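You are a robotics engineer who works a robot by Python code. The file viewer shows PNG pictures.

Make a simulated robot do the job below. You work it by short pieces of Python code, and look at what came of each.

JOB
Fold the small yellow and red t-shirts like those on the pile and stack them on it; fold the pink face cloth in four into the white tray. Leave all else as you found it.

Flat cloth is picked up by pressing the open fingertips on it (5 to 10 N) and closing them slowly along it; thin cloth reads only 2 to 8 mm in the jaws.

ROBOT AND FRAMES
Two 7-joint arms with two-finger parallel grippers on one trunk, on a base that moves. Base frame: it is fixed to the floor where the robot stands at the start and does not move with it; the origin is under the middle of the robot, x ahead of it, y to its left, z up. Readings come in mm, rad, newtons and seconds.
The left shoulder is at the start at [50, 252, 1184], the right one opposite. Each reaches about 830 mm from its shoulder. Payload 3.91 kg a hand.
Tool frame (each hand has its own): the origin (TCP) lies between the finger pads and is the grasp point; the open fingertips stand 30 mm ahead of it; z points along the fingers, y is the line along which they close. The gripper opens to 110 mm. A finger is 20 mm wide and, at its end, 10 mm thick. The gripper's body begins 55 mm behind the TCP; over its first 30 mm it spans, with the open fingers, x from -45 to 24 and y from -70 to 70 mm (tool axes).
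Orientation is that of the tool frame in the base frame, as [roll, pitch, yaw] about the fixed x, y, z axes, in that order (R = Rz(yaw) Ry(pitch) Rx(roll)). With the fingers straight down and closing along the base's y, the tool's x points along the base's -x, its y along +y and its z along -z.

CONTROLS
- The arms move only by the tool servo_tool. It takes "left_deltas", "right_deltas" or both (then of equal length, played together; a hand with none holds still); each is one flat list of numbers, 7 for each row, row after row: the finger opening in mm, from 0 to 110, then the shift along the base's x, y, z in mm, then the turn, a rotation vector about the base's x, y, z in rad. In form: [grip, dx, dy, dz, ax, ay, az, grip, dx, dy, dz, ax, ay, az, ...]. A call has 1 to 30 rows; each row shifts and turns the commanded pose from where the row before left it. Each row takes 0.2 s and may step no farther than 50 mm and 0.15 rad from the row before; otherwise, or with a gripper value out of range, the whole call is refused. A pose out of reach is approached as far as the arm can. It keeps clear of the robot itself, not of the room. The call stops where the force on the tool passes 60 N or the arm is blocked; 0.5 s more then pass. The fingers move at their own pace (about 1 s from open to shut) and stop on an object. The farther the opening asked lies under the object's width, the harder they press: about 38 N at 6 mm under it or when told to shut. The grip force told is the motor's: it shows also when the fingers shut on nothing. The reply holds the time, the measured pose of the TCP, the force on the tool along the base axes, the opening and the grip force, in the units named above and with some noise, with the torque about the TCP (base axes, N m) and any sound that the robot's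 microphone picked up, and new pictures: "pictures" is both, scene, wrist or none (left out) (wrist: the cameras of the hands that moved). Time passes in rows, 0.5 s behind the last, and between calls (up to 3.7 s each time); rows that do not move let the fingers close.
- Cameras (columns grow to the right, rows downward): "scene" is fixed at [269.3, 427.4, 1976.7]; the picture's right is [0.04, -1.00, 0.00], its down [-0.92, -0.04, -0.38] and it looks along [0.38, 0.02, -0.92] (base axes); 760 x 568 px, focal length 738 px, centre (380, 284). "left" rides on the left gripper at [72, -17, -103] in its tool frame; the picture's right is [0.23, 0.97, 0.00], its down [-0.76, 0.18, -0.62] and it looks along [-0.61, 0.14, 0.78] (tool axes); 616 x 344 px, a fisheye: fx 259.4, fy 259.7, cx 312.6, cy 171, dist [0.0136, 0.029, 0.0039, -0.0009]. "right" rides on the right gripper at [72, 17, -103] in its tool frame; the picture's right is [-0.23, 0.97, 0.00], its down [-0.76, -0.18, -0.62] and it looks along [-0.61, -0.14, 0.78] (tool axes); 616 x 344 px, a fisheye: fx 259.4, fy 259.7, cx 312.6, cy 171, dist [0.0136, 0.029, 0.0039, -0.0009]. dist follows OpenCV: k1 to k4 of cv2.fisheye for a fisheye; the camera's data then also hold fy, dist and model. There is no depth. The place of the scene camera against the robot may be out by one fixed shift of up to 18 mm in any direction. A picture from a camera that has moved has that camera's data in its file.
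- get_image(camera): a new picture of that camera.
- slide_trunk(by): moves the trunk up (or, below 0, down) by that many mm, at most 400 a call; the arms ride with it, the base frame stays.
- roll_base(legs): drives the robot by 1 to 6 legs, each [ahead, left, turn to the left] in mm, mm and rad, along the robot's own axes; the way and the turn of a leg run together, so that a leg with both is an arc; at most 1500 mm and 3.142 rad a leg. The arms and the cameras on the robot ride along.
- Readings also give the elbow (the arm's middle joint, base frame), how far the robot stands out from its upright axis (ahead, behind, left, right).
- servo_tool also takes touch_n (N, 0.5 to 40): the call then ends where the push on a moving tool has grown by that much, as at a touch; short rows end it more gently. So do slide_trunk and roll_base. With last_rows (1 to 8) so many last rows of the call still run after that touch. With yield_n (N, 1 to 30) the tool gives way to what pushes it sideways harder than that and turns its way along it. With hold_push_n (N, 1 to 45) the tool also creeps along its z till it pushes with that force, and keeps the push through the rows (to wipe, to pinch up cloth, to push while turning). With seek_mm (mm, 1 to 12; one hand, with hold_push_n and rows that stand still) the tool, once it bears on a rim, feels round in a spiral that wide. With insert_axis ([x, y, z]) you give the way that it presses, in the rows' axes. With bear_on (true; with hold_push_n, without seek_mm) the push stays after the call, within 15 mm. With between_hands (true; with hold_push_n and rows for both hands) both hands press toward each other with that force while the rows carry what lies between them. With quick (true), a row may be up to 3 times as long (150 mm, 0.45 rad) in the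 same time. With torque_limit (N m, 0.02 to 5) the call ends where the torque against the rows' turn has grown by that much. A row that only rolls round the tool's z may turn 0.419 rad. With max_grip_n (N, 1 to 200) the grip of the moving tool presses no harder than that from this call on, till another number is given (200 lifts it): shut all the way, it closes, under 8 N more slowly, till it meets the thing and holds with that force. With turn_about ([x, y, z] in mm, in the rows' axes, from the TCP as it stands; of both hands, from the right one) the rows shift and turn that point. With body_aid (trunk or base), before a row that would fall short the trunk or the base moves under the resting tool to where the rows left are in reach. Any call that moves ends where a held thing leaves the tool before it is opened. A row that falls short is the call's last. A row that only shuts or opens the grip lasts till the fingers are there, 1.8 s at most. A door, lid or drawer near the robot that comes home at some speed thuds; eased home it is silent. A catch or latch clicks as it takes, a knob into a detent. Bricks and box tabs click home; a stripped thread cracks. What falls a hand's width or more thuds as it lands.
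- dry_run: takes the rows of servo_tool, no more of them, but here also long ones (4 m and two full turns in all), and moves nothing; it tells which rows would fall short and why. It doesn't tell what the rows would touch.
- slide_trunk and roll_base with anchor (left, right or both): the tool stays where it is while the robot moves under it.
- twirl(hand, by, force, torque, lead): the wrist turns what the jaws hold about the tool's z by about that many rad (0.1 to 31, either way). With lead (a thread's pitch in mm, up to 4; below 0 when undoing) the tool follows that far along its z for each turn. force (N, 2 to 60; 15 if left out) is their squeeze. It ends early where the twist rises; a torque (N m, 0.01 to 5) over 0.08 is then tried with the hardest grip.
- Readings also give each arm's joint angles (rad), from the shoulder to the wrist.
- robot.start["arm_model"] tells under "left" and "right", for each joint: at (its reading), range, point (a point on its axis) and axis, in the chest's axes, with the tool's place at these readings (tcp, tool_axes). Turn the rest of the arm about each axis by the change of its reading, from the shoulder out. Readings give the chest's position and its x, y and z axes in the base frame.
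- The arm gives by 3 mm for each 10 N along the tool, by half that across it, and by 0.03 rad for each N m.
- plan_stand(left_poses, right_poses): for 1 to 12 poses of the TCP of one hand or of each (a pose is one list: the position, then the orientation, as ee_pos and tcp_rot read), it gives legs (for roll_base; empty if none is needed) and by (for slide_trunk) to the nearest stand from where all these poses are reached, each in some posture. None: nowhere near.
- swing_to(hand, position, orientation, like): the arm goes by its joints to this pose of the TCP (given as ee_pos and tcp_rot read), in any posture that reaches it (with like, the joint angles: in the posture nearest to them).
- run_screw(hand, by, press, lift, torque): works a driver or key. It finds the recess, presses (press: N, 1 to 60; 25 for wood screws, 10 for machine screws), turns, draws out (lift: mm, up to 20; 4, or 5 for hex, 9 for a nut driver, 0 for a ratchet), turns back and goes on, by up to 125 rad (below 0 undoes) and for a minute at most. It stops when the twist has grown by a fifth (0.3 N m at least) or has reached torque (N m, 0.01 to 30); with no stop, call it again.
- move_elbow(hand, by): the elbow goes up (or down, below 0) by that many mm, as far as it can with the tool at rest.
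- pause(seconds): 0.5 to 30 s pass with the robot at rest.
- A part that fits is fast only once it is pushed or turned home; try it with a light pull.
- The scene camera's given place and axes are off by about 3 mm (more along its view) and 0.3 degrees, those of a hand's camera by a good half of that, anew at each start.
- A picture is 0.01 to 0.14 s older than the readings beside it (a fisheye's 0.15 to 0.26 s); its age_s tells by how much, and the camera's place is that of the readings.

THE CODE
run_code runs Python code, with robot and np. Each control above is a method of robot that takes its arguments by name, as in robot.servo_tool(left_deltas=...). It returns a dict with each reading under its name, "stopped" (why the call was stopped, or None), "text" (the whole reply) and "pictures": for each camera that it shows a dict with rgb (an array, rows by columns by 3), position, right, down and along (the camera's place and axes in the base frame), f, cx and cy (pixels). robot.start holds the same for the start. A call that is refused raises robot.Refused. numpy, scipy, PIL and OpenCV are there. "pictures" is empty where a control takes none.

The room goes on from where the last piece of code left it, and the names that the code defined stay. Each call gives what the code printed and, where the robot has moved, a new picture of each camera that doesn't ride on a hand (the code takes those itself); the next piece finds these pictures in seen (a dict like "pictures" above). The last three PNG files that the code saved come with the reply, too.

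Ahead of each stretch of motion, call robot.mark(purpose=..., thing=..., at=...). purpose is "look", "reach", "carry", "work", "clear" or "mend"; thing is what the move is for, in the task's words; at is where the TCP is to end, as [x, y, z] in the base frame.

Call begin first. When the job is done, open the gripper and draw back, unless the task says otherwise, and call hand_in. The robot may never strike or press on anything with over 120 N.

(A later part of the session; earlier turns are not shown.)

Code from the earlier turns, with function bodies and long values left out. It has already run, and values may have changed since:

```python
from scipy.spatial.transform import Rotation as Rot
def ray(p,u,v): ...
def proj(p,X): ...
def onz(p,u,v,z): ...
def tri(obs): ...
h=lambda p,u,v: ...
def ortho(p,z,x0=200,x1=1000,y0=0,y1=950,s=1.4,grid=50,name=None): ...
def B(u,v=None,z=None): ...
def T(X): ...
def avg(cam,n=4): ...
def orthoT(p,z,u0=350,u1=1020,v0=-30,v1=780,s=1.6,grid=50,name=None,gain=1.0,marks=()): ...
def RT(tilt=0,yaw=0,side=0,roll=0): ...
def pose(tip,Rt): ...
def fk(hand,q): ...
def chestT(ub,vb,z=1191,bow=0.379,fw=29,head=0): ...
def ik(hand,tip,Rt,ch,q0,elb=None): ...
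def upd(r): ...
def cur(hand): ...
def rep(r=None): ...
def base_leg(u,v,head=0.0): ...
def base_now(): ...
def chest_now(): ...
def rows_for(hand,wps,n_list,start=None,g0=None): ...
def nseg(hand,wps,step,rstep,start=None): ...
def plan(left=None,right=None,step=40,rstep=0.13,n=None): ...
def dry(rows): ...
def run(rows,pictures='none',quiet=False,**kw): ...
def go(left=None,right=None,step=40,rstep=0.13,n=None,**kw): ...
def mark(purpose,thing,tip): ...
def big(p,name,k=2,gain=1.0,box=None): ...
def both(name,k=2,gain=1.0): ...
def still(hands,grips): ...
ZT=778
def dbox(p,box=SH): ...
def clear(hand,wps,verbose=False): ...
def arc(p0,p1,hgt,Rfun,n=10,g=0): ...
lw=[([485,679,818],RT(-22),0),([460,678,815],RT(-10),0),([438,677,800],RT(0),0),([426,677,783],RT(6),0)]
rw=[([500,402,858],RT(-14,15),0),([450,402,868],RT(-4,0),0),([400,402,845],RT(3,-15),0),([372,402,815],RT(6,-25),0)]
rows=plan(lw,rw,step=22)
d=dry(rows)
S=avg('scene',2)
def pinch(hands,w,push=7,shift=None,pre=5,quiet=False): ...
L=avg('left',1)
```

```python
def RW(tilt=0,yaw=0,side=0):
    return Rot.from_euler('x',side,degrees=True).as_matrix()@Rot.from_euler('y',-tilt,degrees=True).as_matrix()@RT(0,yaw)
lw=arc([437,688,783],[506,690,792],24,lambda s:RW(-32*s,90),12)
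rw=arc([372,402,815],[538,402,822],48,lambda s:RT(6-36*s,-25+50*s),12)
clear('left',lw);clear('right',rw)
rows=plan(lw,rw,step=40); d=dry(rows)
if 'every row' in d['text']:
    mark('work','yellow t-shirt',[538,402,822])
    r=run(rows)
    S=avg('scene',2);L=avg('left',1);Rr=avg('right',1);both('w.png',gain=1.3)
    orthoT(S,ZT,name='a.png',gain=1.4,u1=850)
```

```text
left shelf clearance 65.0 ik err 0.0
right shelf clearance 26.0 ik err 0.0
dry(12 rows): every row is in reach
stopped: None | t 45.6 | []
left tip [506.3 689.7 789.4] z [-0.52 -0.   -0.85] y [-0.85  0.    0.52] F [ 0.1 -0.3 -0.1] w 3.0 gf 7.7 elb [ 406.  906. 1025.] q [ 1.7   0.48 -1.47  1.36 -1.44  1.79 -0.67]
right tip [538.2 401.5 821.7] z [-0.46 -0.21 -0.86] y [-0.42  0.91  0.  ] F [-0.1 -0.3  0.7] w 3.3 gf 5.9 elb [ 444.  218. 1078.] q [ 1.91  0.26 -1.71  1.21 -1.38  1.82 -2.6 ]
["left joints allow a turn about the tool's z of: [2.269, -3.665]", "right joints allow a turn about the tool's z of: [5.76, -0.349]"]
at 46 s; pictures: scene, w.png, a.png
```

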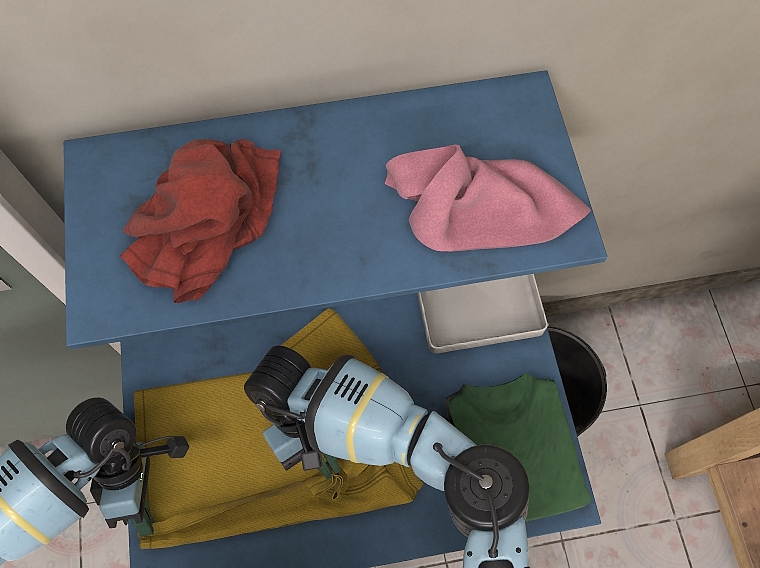

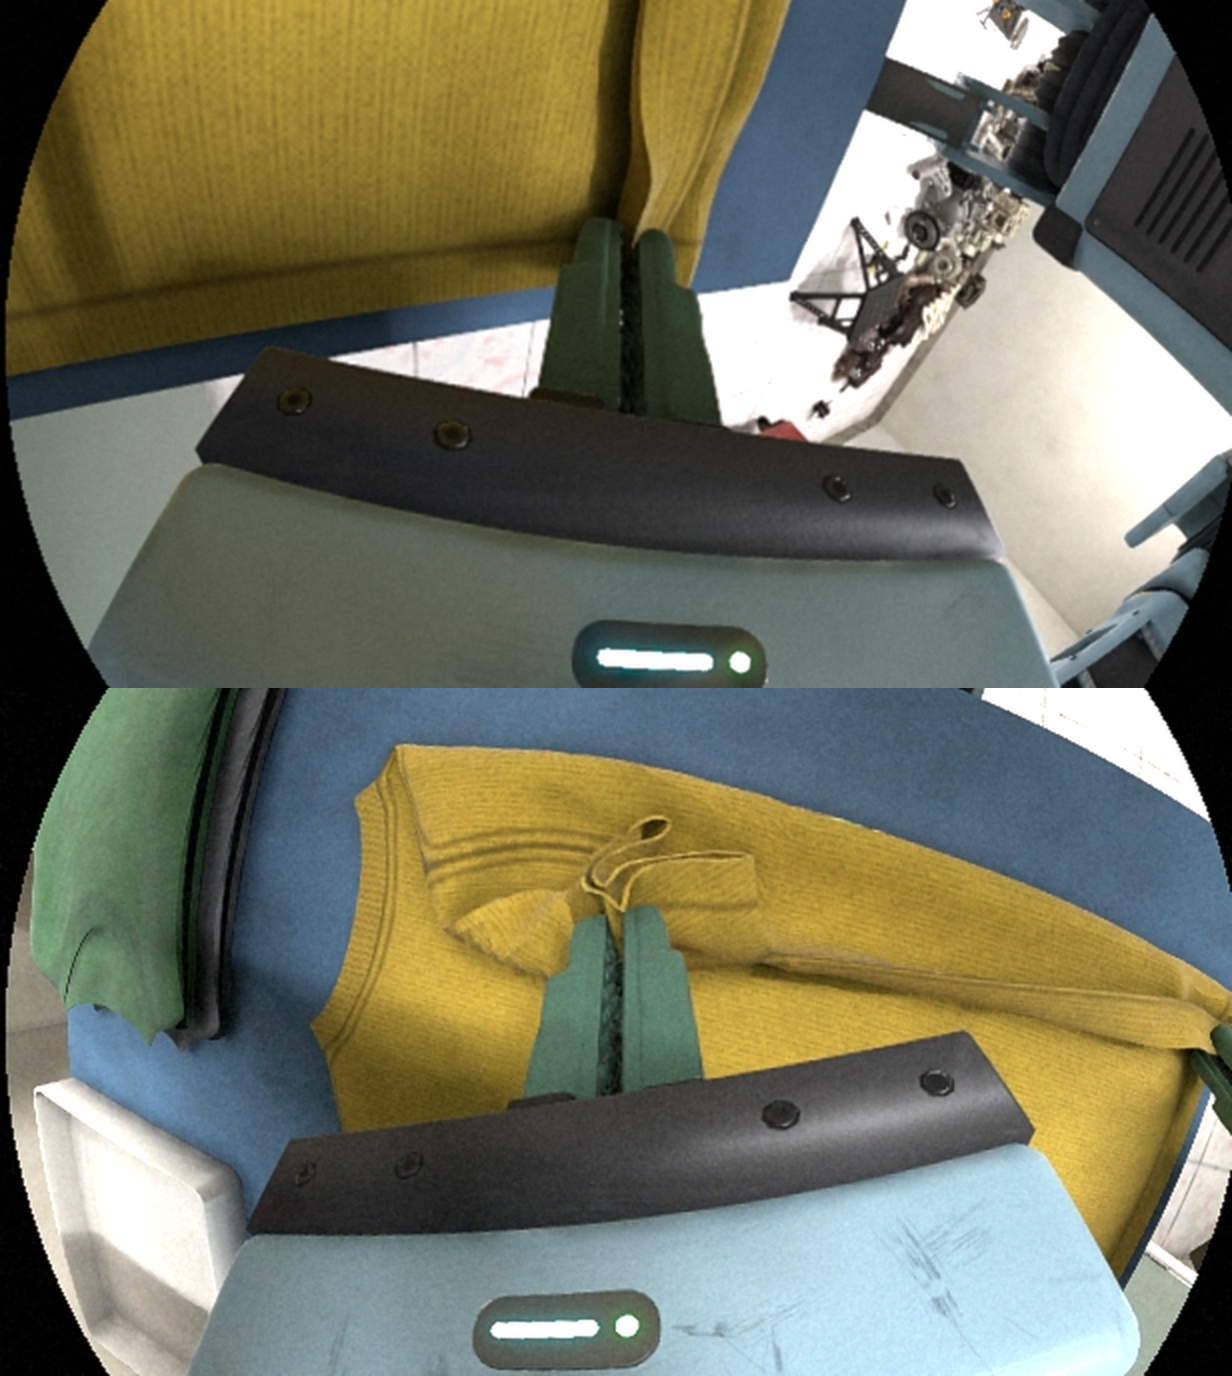

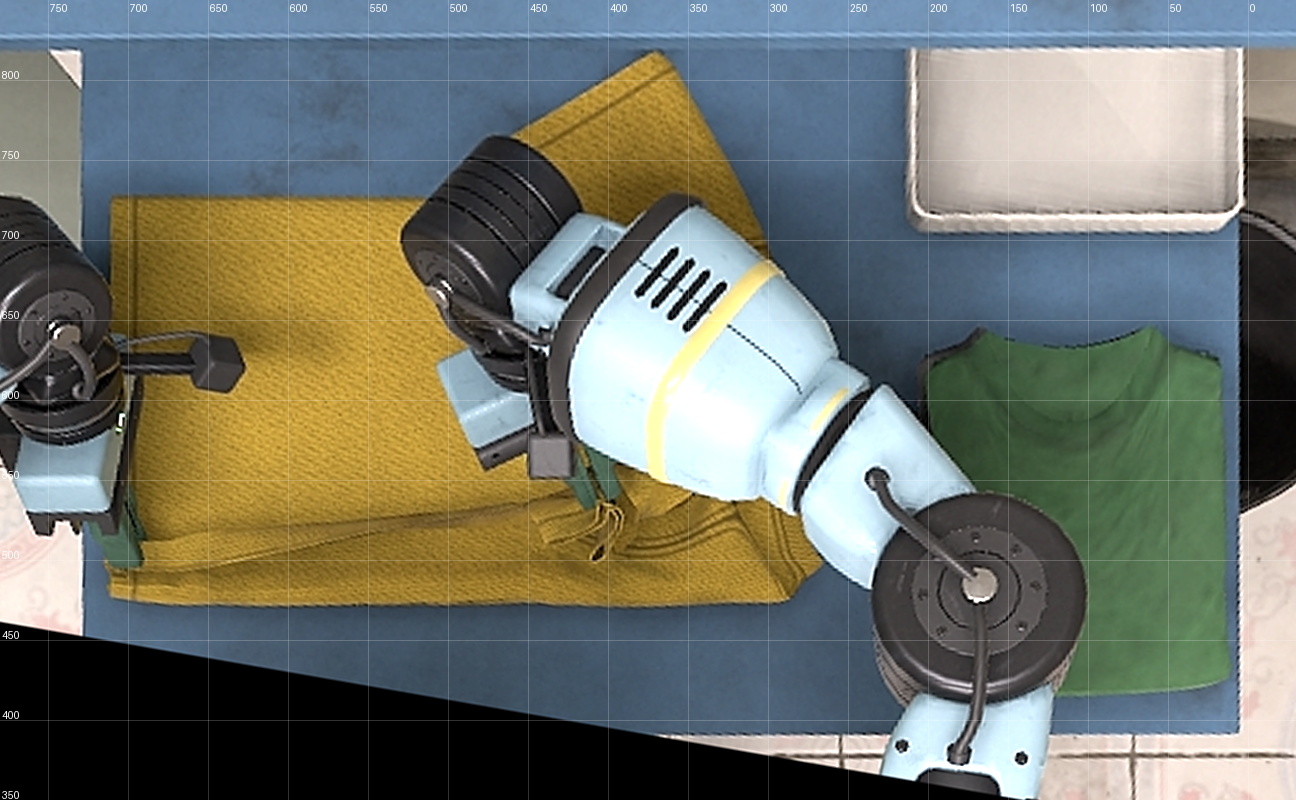

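```python
mark('clear','yellow t-shirt',[560,402,870])
r=go(left=[([509,690,793],RW(-32,90),28),([520,690,806],RW(-28,90),28),([560,690,850],RW(0,90),28)],
     right=[([541,402,822],RT(-30,25),45),([560,402,832],RT(-24,25),45),([575,402,880],RT(0,0),45)],n=[3,2,4],step=25)
S=avg('scene',2);L=avg('left',1);Rr=avg('right',1);both('w.png',gain=1.3)
orthoT(S,ZT,name='a.png',gain=1.4,u1=850)
```

```text
stopped: None | t 48.2 | []
left tip [559.8 689.9 850.1] z [ 0. -0. -1.] y [-1.   -0.01 -0.  ] F [ 0.2 -0.1 -0.1] w 28.1 gf 0.0 elb [ 394.  952. 1066.] q [ 1.81  0.63 -1.43  1.75 -1.76  1.6  -0.46]
right tip [575.8 402.3 880.5] z [ 0.01 -0.   -1.  ] y [-0.  1. -0.] F [0.5 0.2 0.3] w 45.1 gf 0.1 elb [ 423.  134. 1119.] q [ 2.02  0.52 -1.62  1.67 -1.6   1.51 -1.99]
["left joints allow a turn about the tool's z of: [2.443, -3.491]", "right joints allow a turn about the tool's z of: [4.887, -0.873]"]
at 48 s; pictures: scene, w.png, a.png
```

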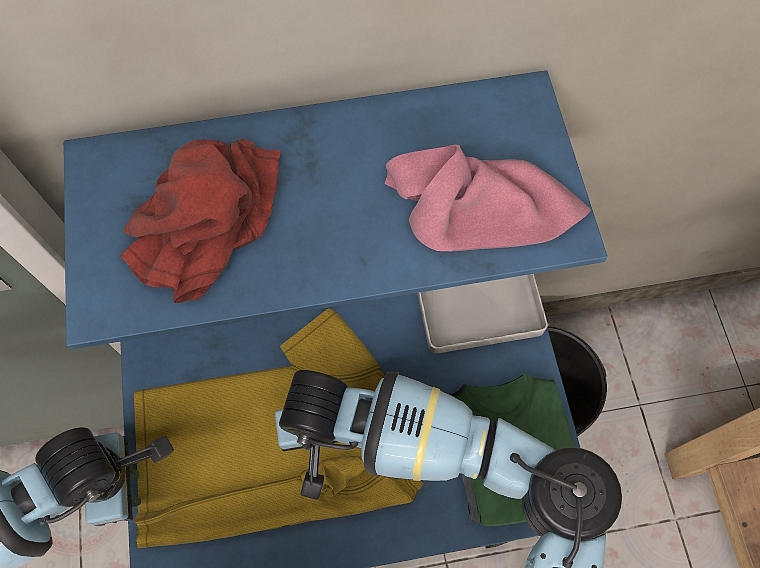

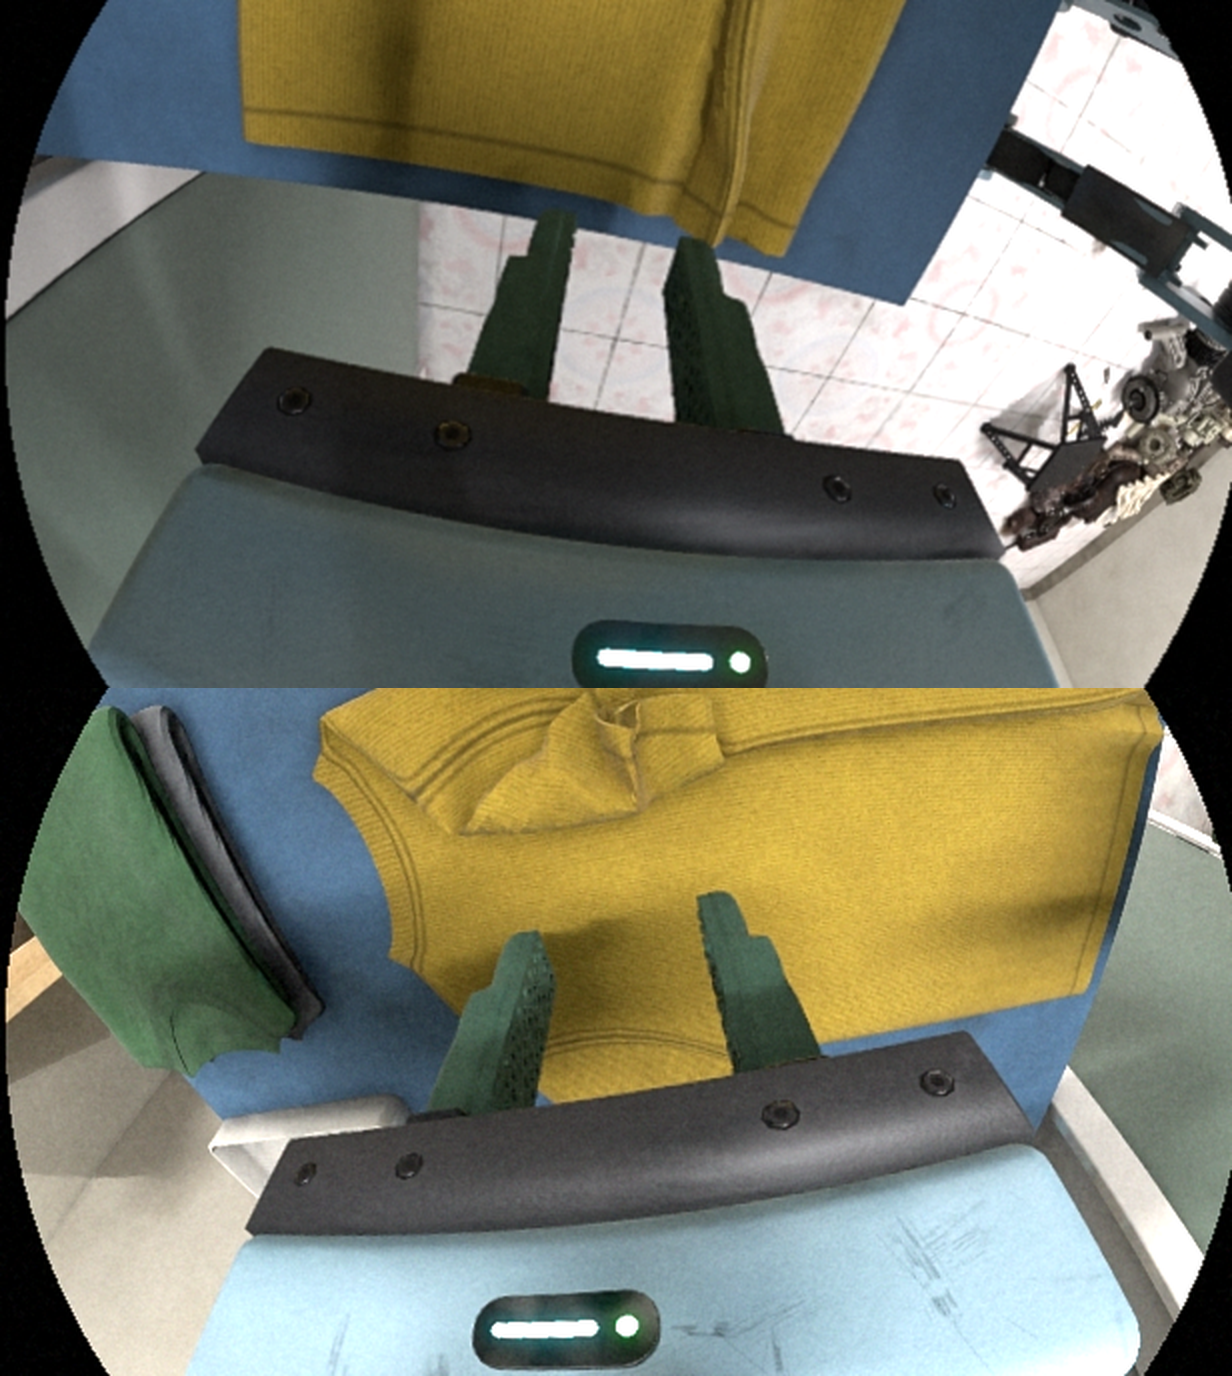

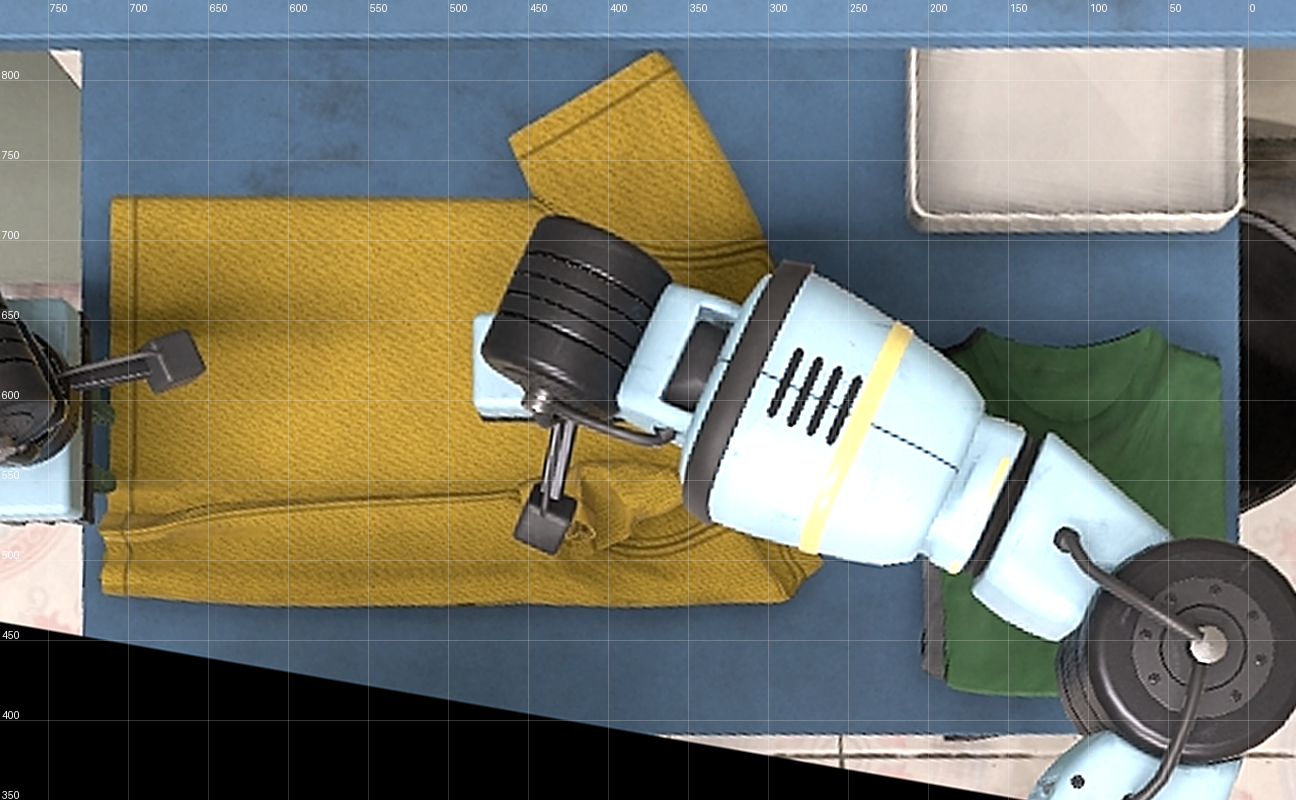

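```python
S=avg('scene',6);Rr=avg('right',4);L=avg('left',4)
orthoT(S,ZT+8,name='a.png',gain=1.6,u0=440,u1=640,v0=250,v1=550,s=4,grid=20)
orthoT(Rr,ZT+8,name='b.png',gain=1.2,u0=440,u1=640,v0=250,v1=550,s=4,grid=20)
big(L,'w.png',k=5,gain=1.3,box=(280,0,480,160))
```

```text
at 48 s; pictures: a.png, b.png, w.png
```

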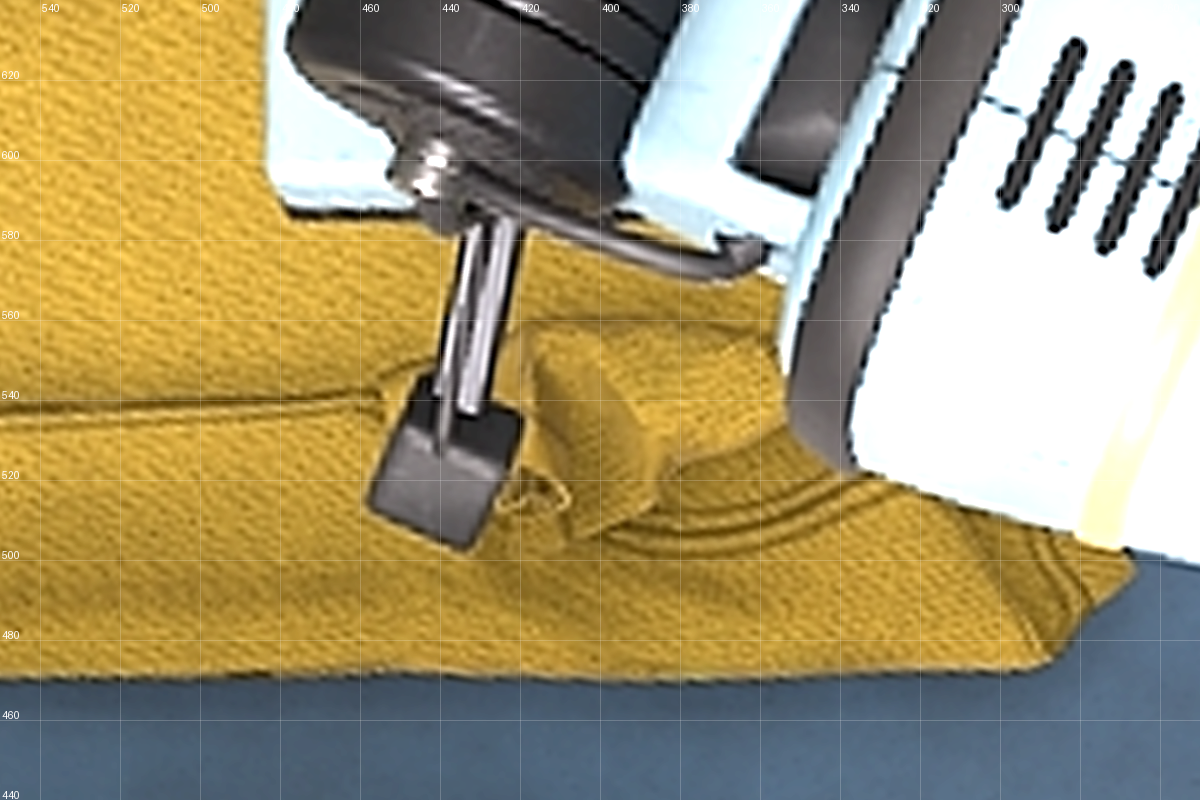

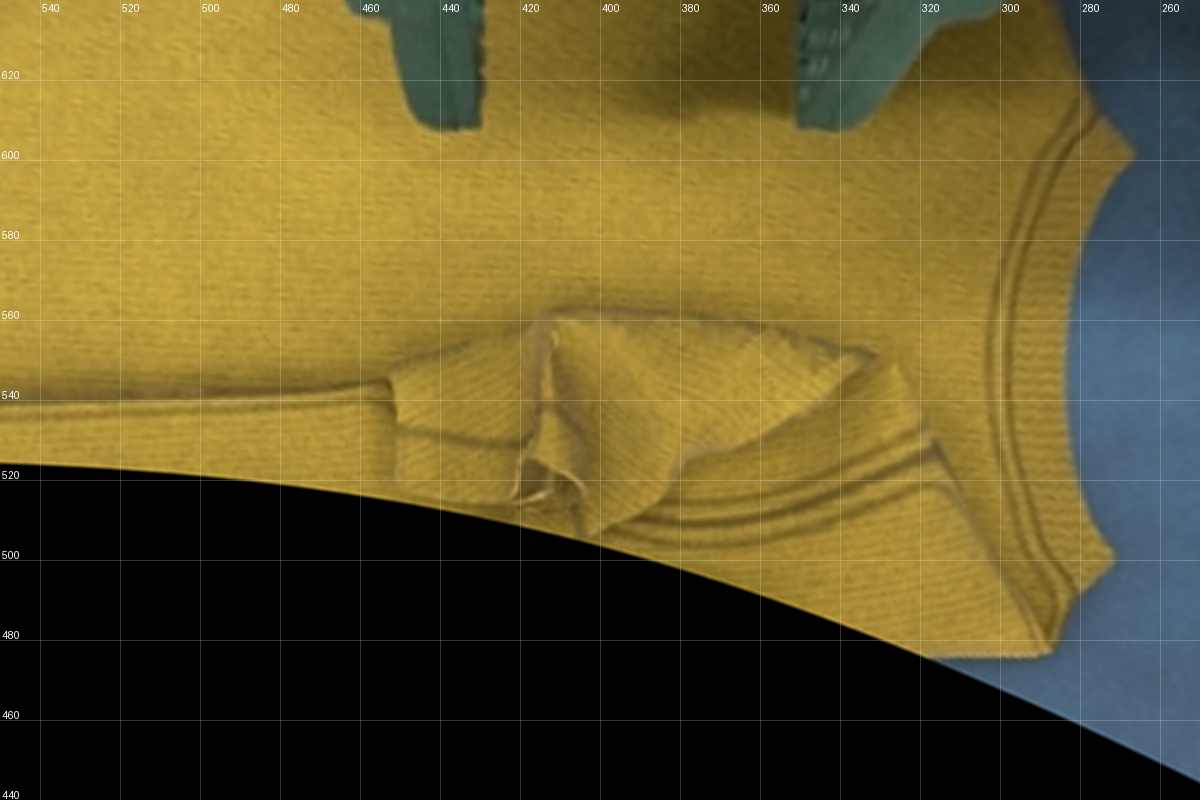

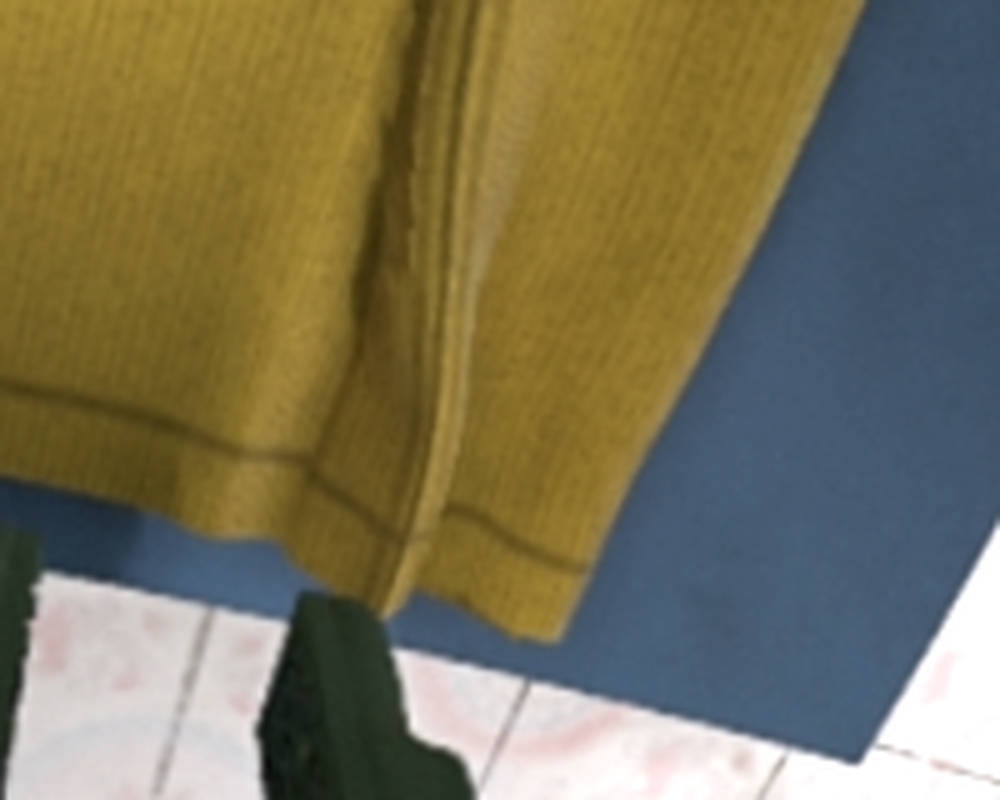

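```python
mark('work','yellow t-shirt',[640,388,788])
lw=[([495,692,815],RW(0,90),12),([490,692,787],RW(0,90),12),([570,692,786],RW(0,90),12),([600,692,830],RW(0,90),28)]
rw=[([495,412,820],RT(10,0),12),([490,412,789],RT(10,0),12),([640,390,787],RT(10,0),12),([655,392,830],RT(15,0),28)]
clear('left',lw);clear('right',rw)
r=go(lw,rw,step=25,n=[1,2,10,2])
S=avg('scene',2);L=avg('left',1);Rr=avg('right',1);both('w.png',gain=1.3)
orthoT(S,ZT,name='a.png',gain=1.4,u1=850)
```

```text
left shelf clearance 43.0 ik err 0.0
right shelf clearance 47.0 ik err 0.0
stopped: None | t 52.6 | []
left tip [600.3 692.6 829.8] z [-0.    0.01 -1.  ] y [-1.  0.  0.] F [-0.2  0.  -0.1] w 28.1 gf 0.0 elb [ 405.  930. 1060.] q [ 1.81  0.56 -1.45  1.55 -1.77  1.57 -0.59]
right tip [654.9 392.4 829.3] z [ 0.26 -0.   -0.97] y [-0.  1. -0.] F [ 0.   0.  -0.4] w 28.1 gf 0.0 elb [ 425.  144. 1099.] q [ 1.97  0.49 -1.71  1.54 -1.87  1.27 -2.03]
["left joints allow a turn about the tool's z of: [2.269, -3.665]", "right joints allow a turn about the tool's z of: [5.585, -0.873]"]
at 53 s; pictures: scene, w.png, a.png
```

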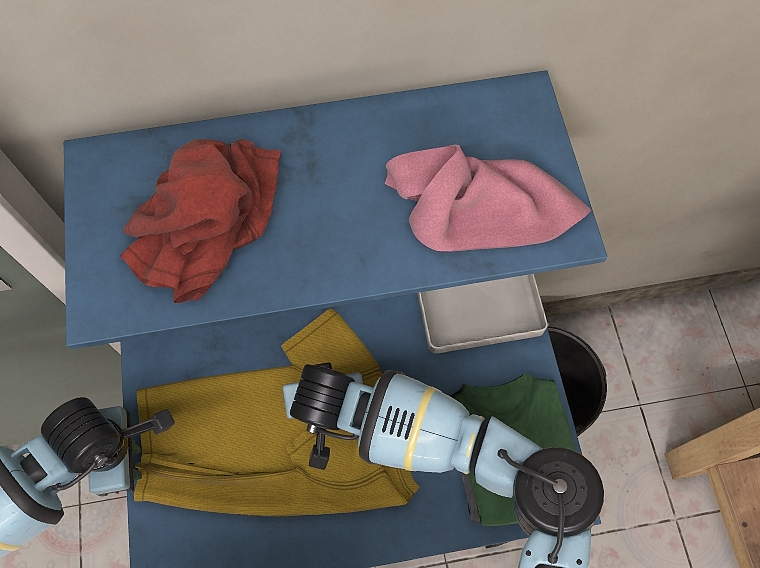

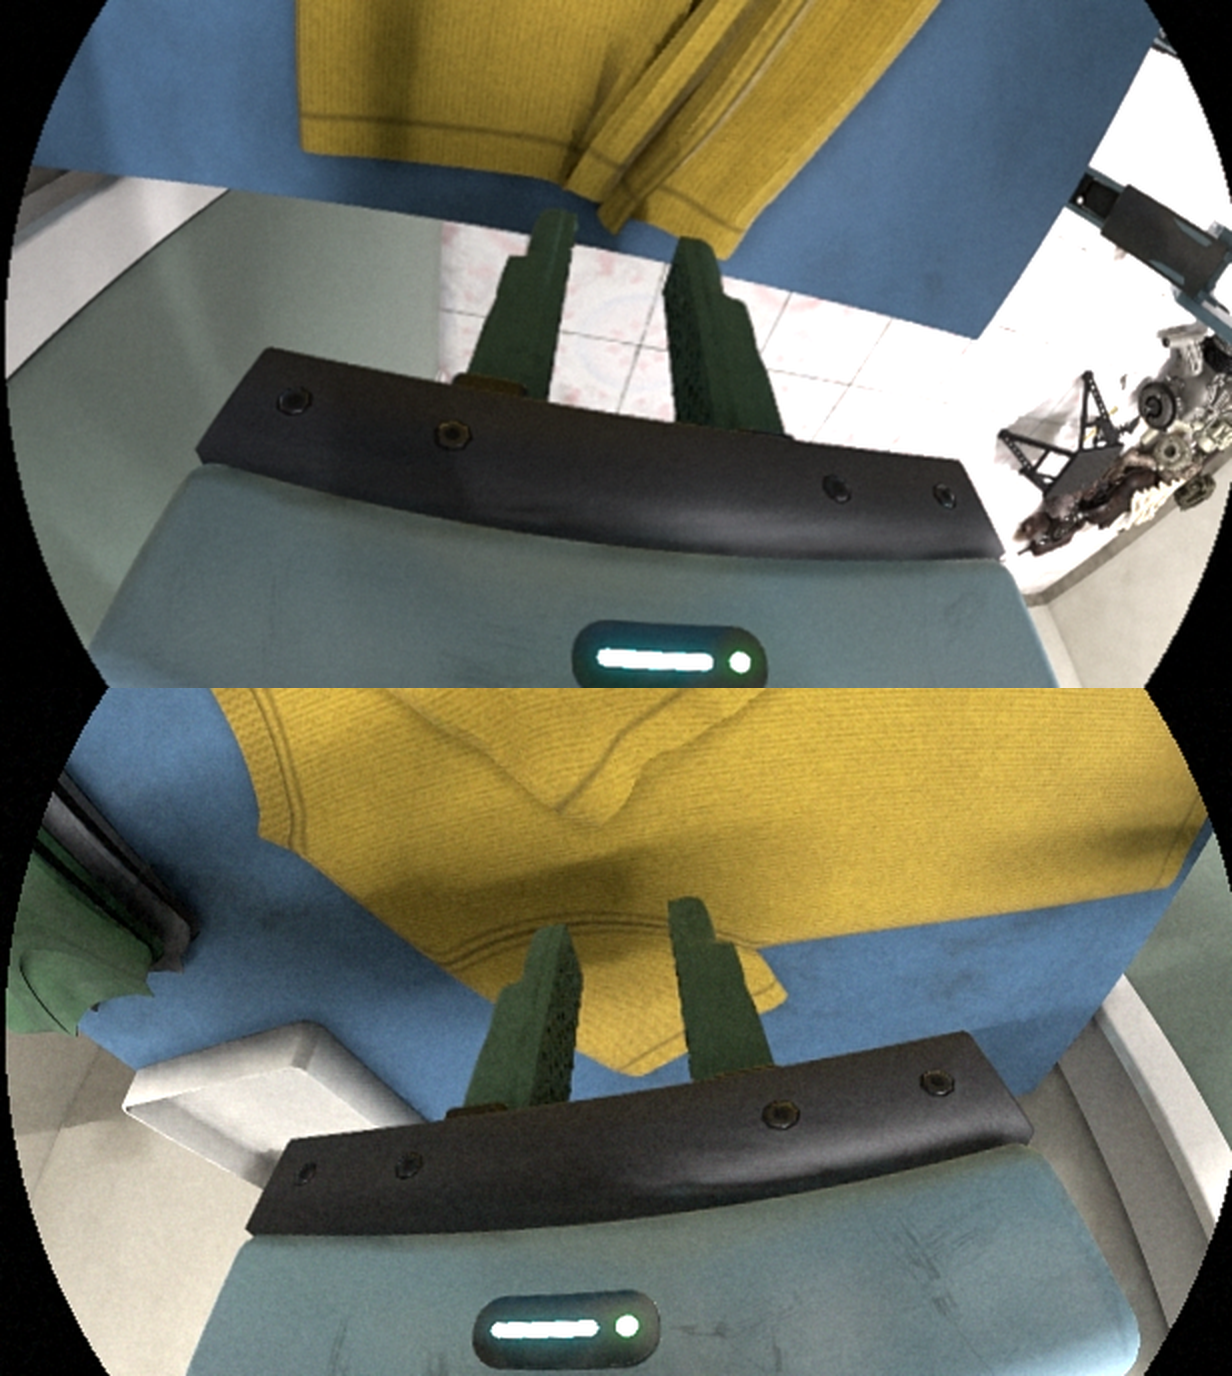

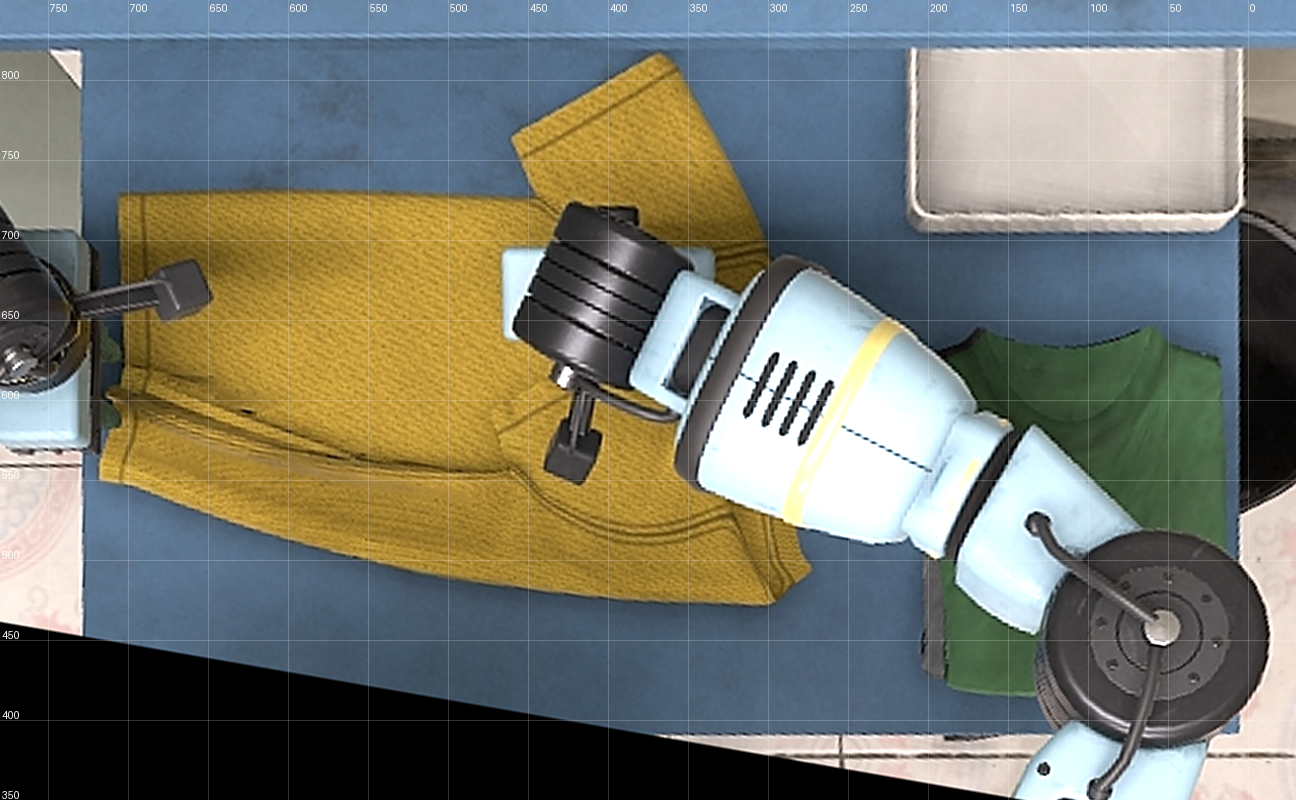

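```python
L=avg('left',4);S=avg('scene',4)
orthoT(L,ZT+6,name='b.png',gain=1.3,u0=480,u1=760,v0=560,v1=760,s=4,grid=20)
orthoT(S,ZT+6,name='a.png',gain=1.6,u0=480,u1=760,v0=460,v1=760,s=4,grid=20)
```

```text
at 53 s; pictures: b.png, a.png
```

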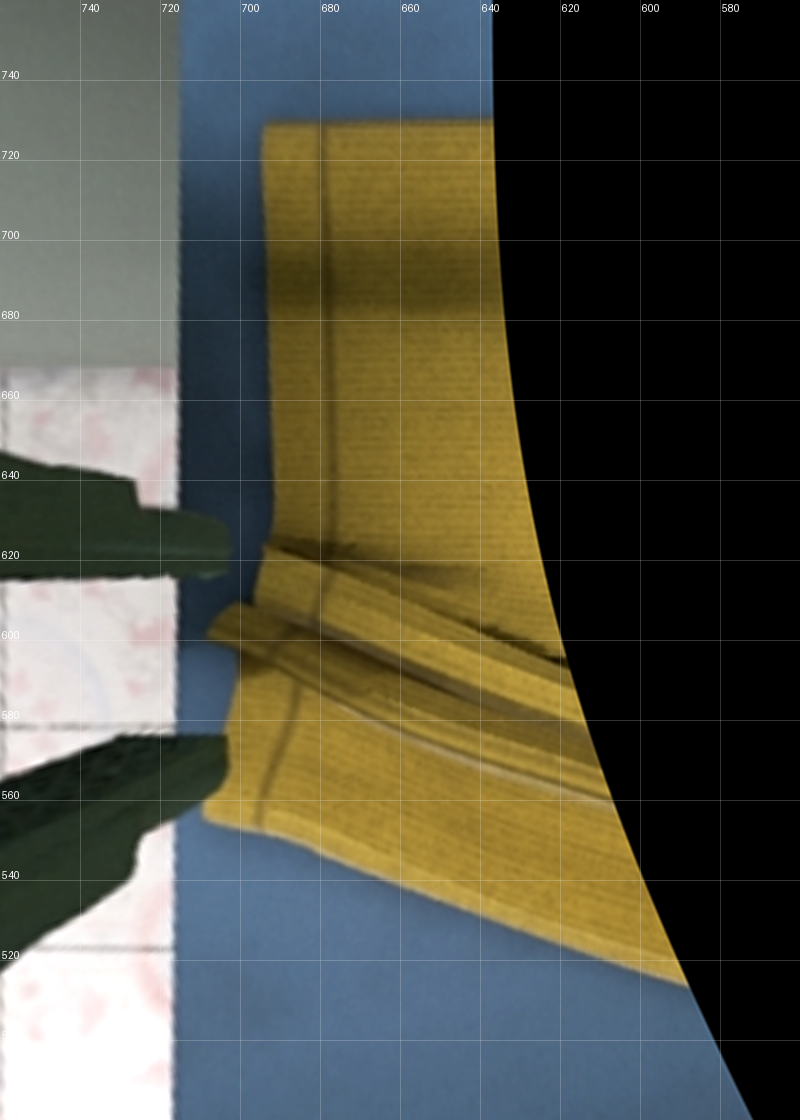

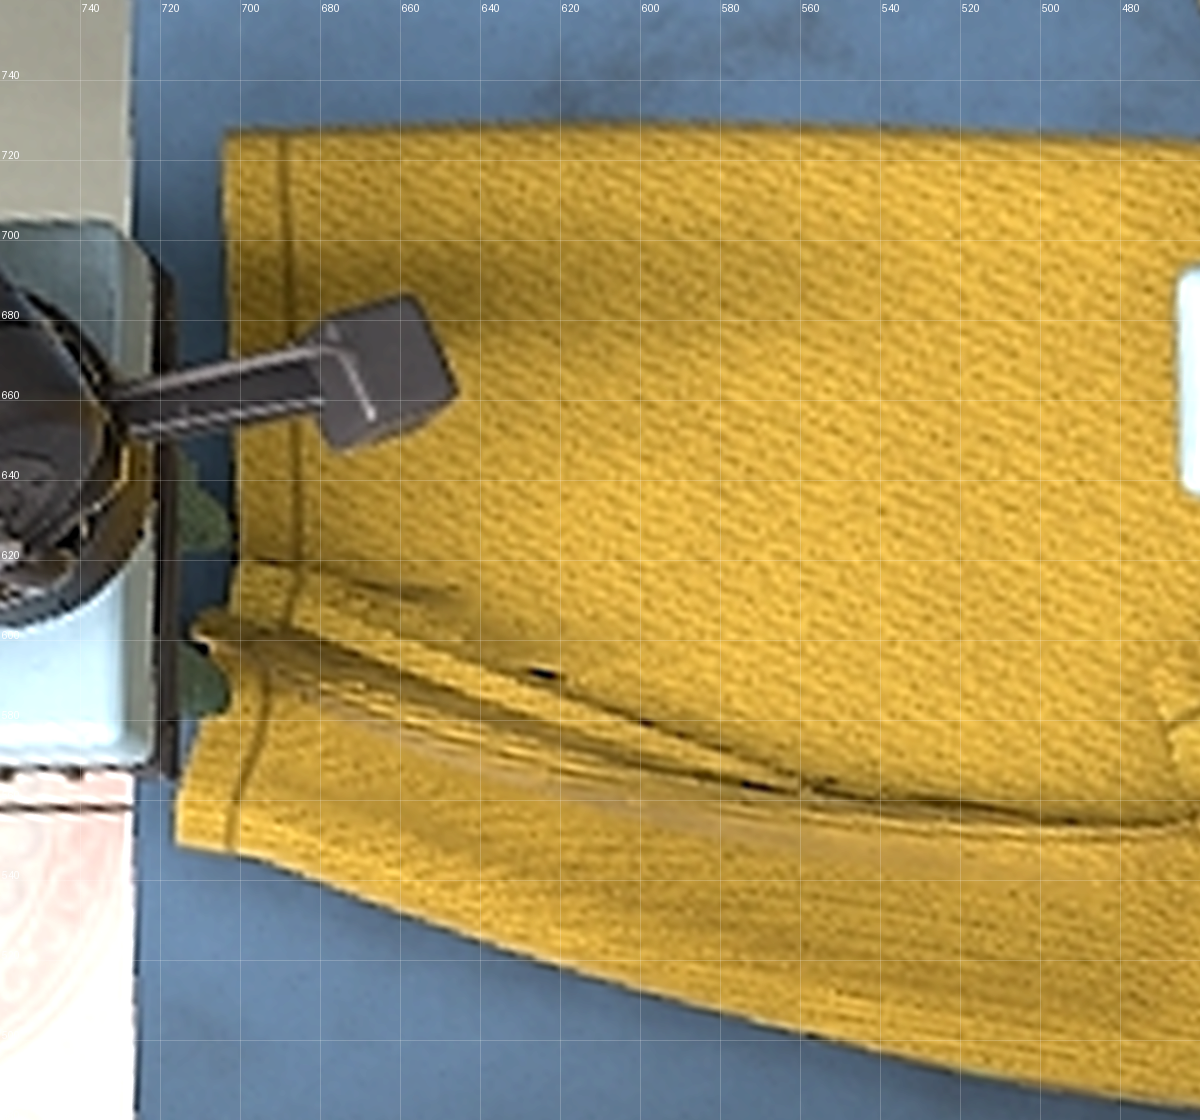

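```python
mark('mend','yellow t-shirt',[490,686,784])
r=go(left=[([568,688,805],RW(0,90),12),([567,688,784.5],RW(0,90),12)],step=20)
r=go(left=[([490,686,784],RW(0,90),12)],step=12)
S=avg('scene',2);L=avg('left',2);big(L,'w.png',gain=1.3)
orthoT(S,ZT,name='a.png',gain=1.4,u1=850)
```

```text
stopped: None | t 54.1 | []
left tip [567.3 687.9 784.1] z [-0.  0. -1.] y [-1.  0.  0.] F [-0.3  0.1  0.1] w 12.2 gf 0.2 elb [ 392.  941. 1036.] q [ 1.72  0.59 -1.49  1.66 -1.85  1.49 -0.51]
right tip [654.8 392.4 829.4] z [ 0.26 -0.   -0.97] y [-0.  1. -0.] F [-0.1  0.  -0.5] w 28.1 gf 0.0 elb [ 425.  144. 1099.] q [ 1.97  0.49 -1.71  1.54 -1.87  1.27 -2.02]
["left joints allow a turn about the tool's z of: [2.443, -3.84]"]
stopped: None | t 55.9 | []
left tip [490.1 685.3 784.3] z [ 0. -0. -1.] y [-1.  0. -0.] F [0.5 0.4 0.1] w 12.2 gf 0.0 elb [ 372.  970. 1033.] q [ 1.69  0.7  -1.52  1.97 -1.9   1.51 -0.3 ]
right tip [654.8 392.4 829.4] z [ 0.26 -0.   -0.97] y [-0.  1. -0.] F [-0.2  0.  -0.4] w 28.1 gf 0.1 elb [ 425.  144. 1100.] q [ 1.97  0.49 -1.71  1.54 -1.87  1.27 -2.03]
["left joints allow a turn about the tool's z of: [2.793, -3.491]"]
at 56 s; pictures: scene, w.png, a.png
```

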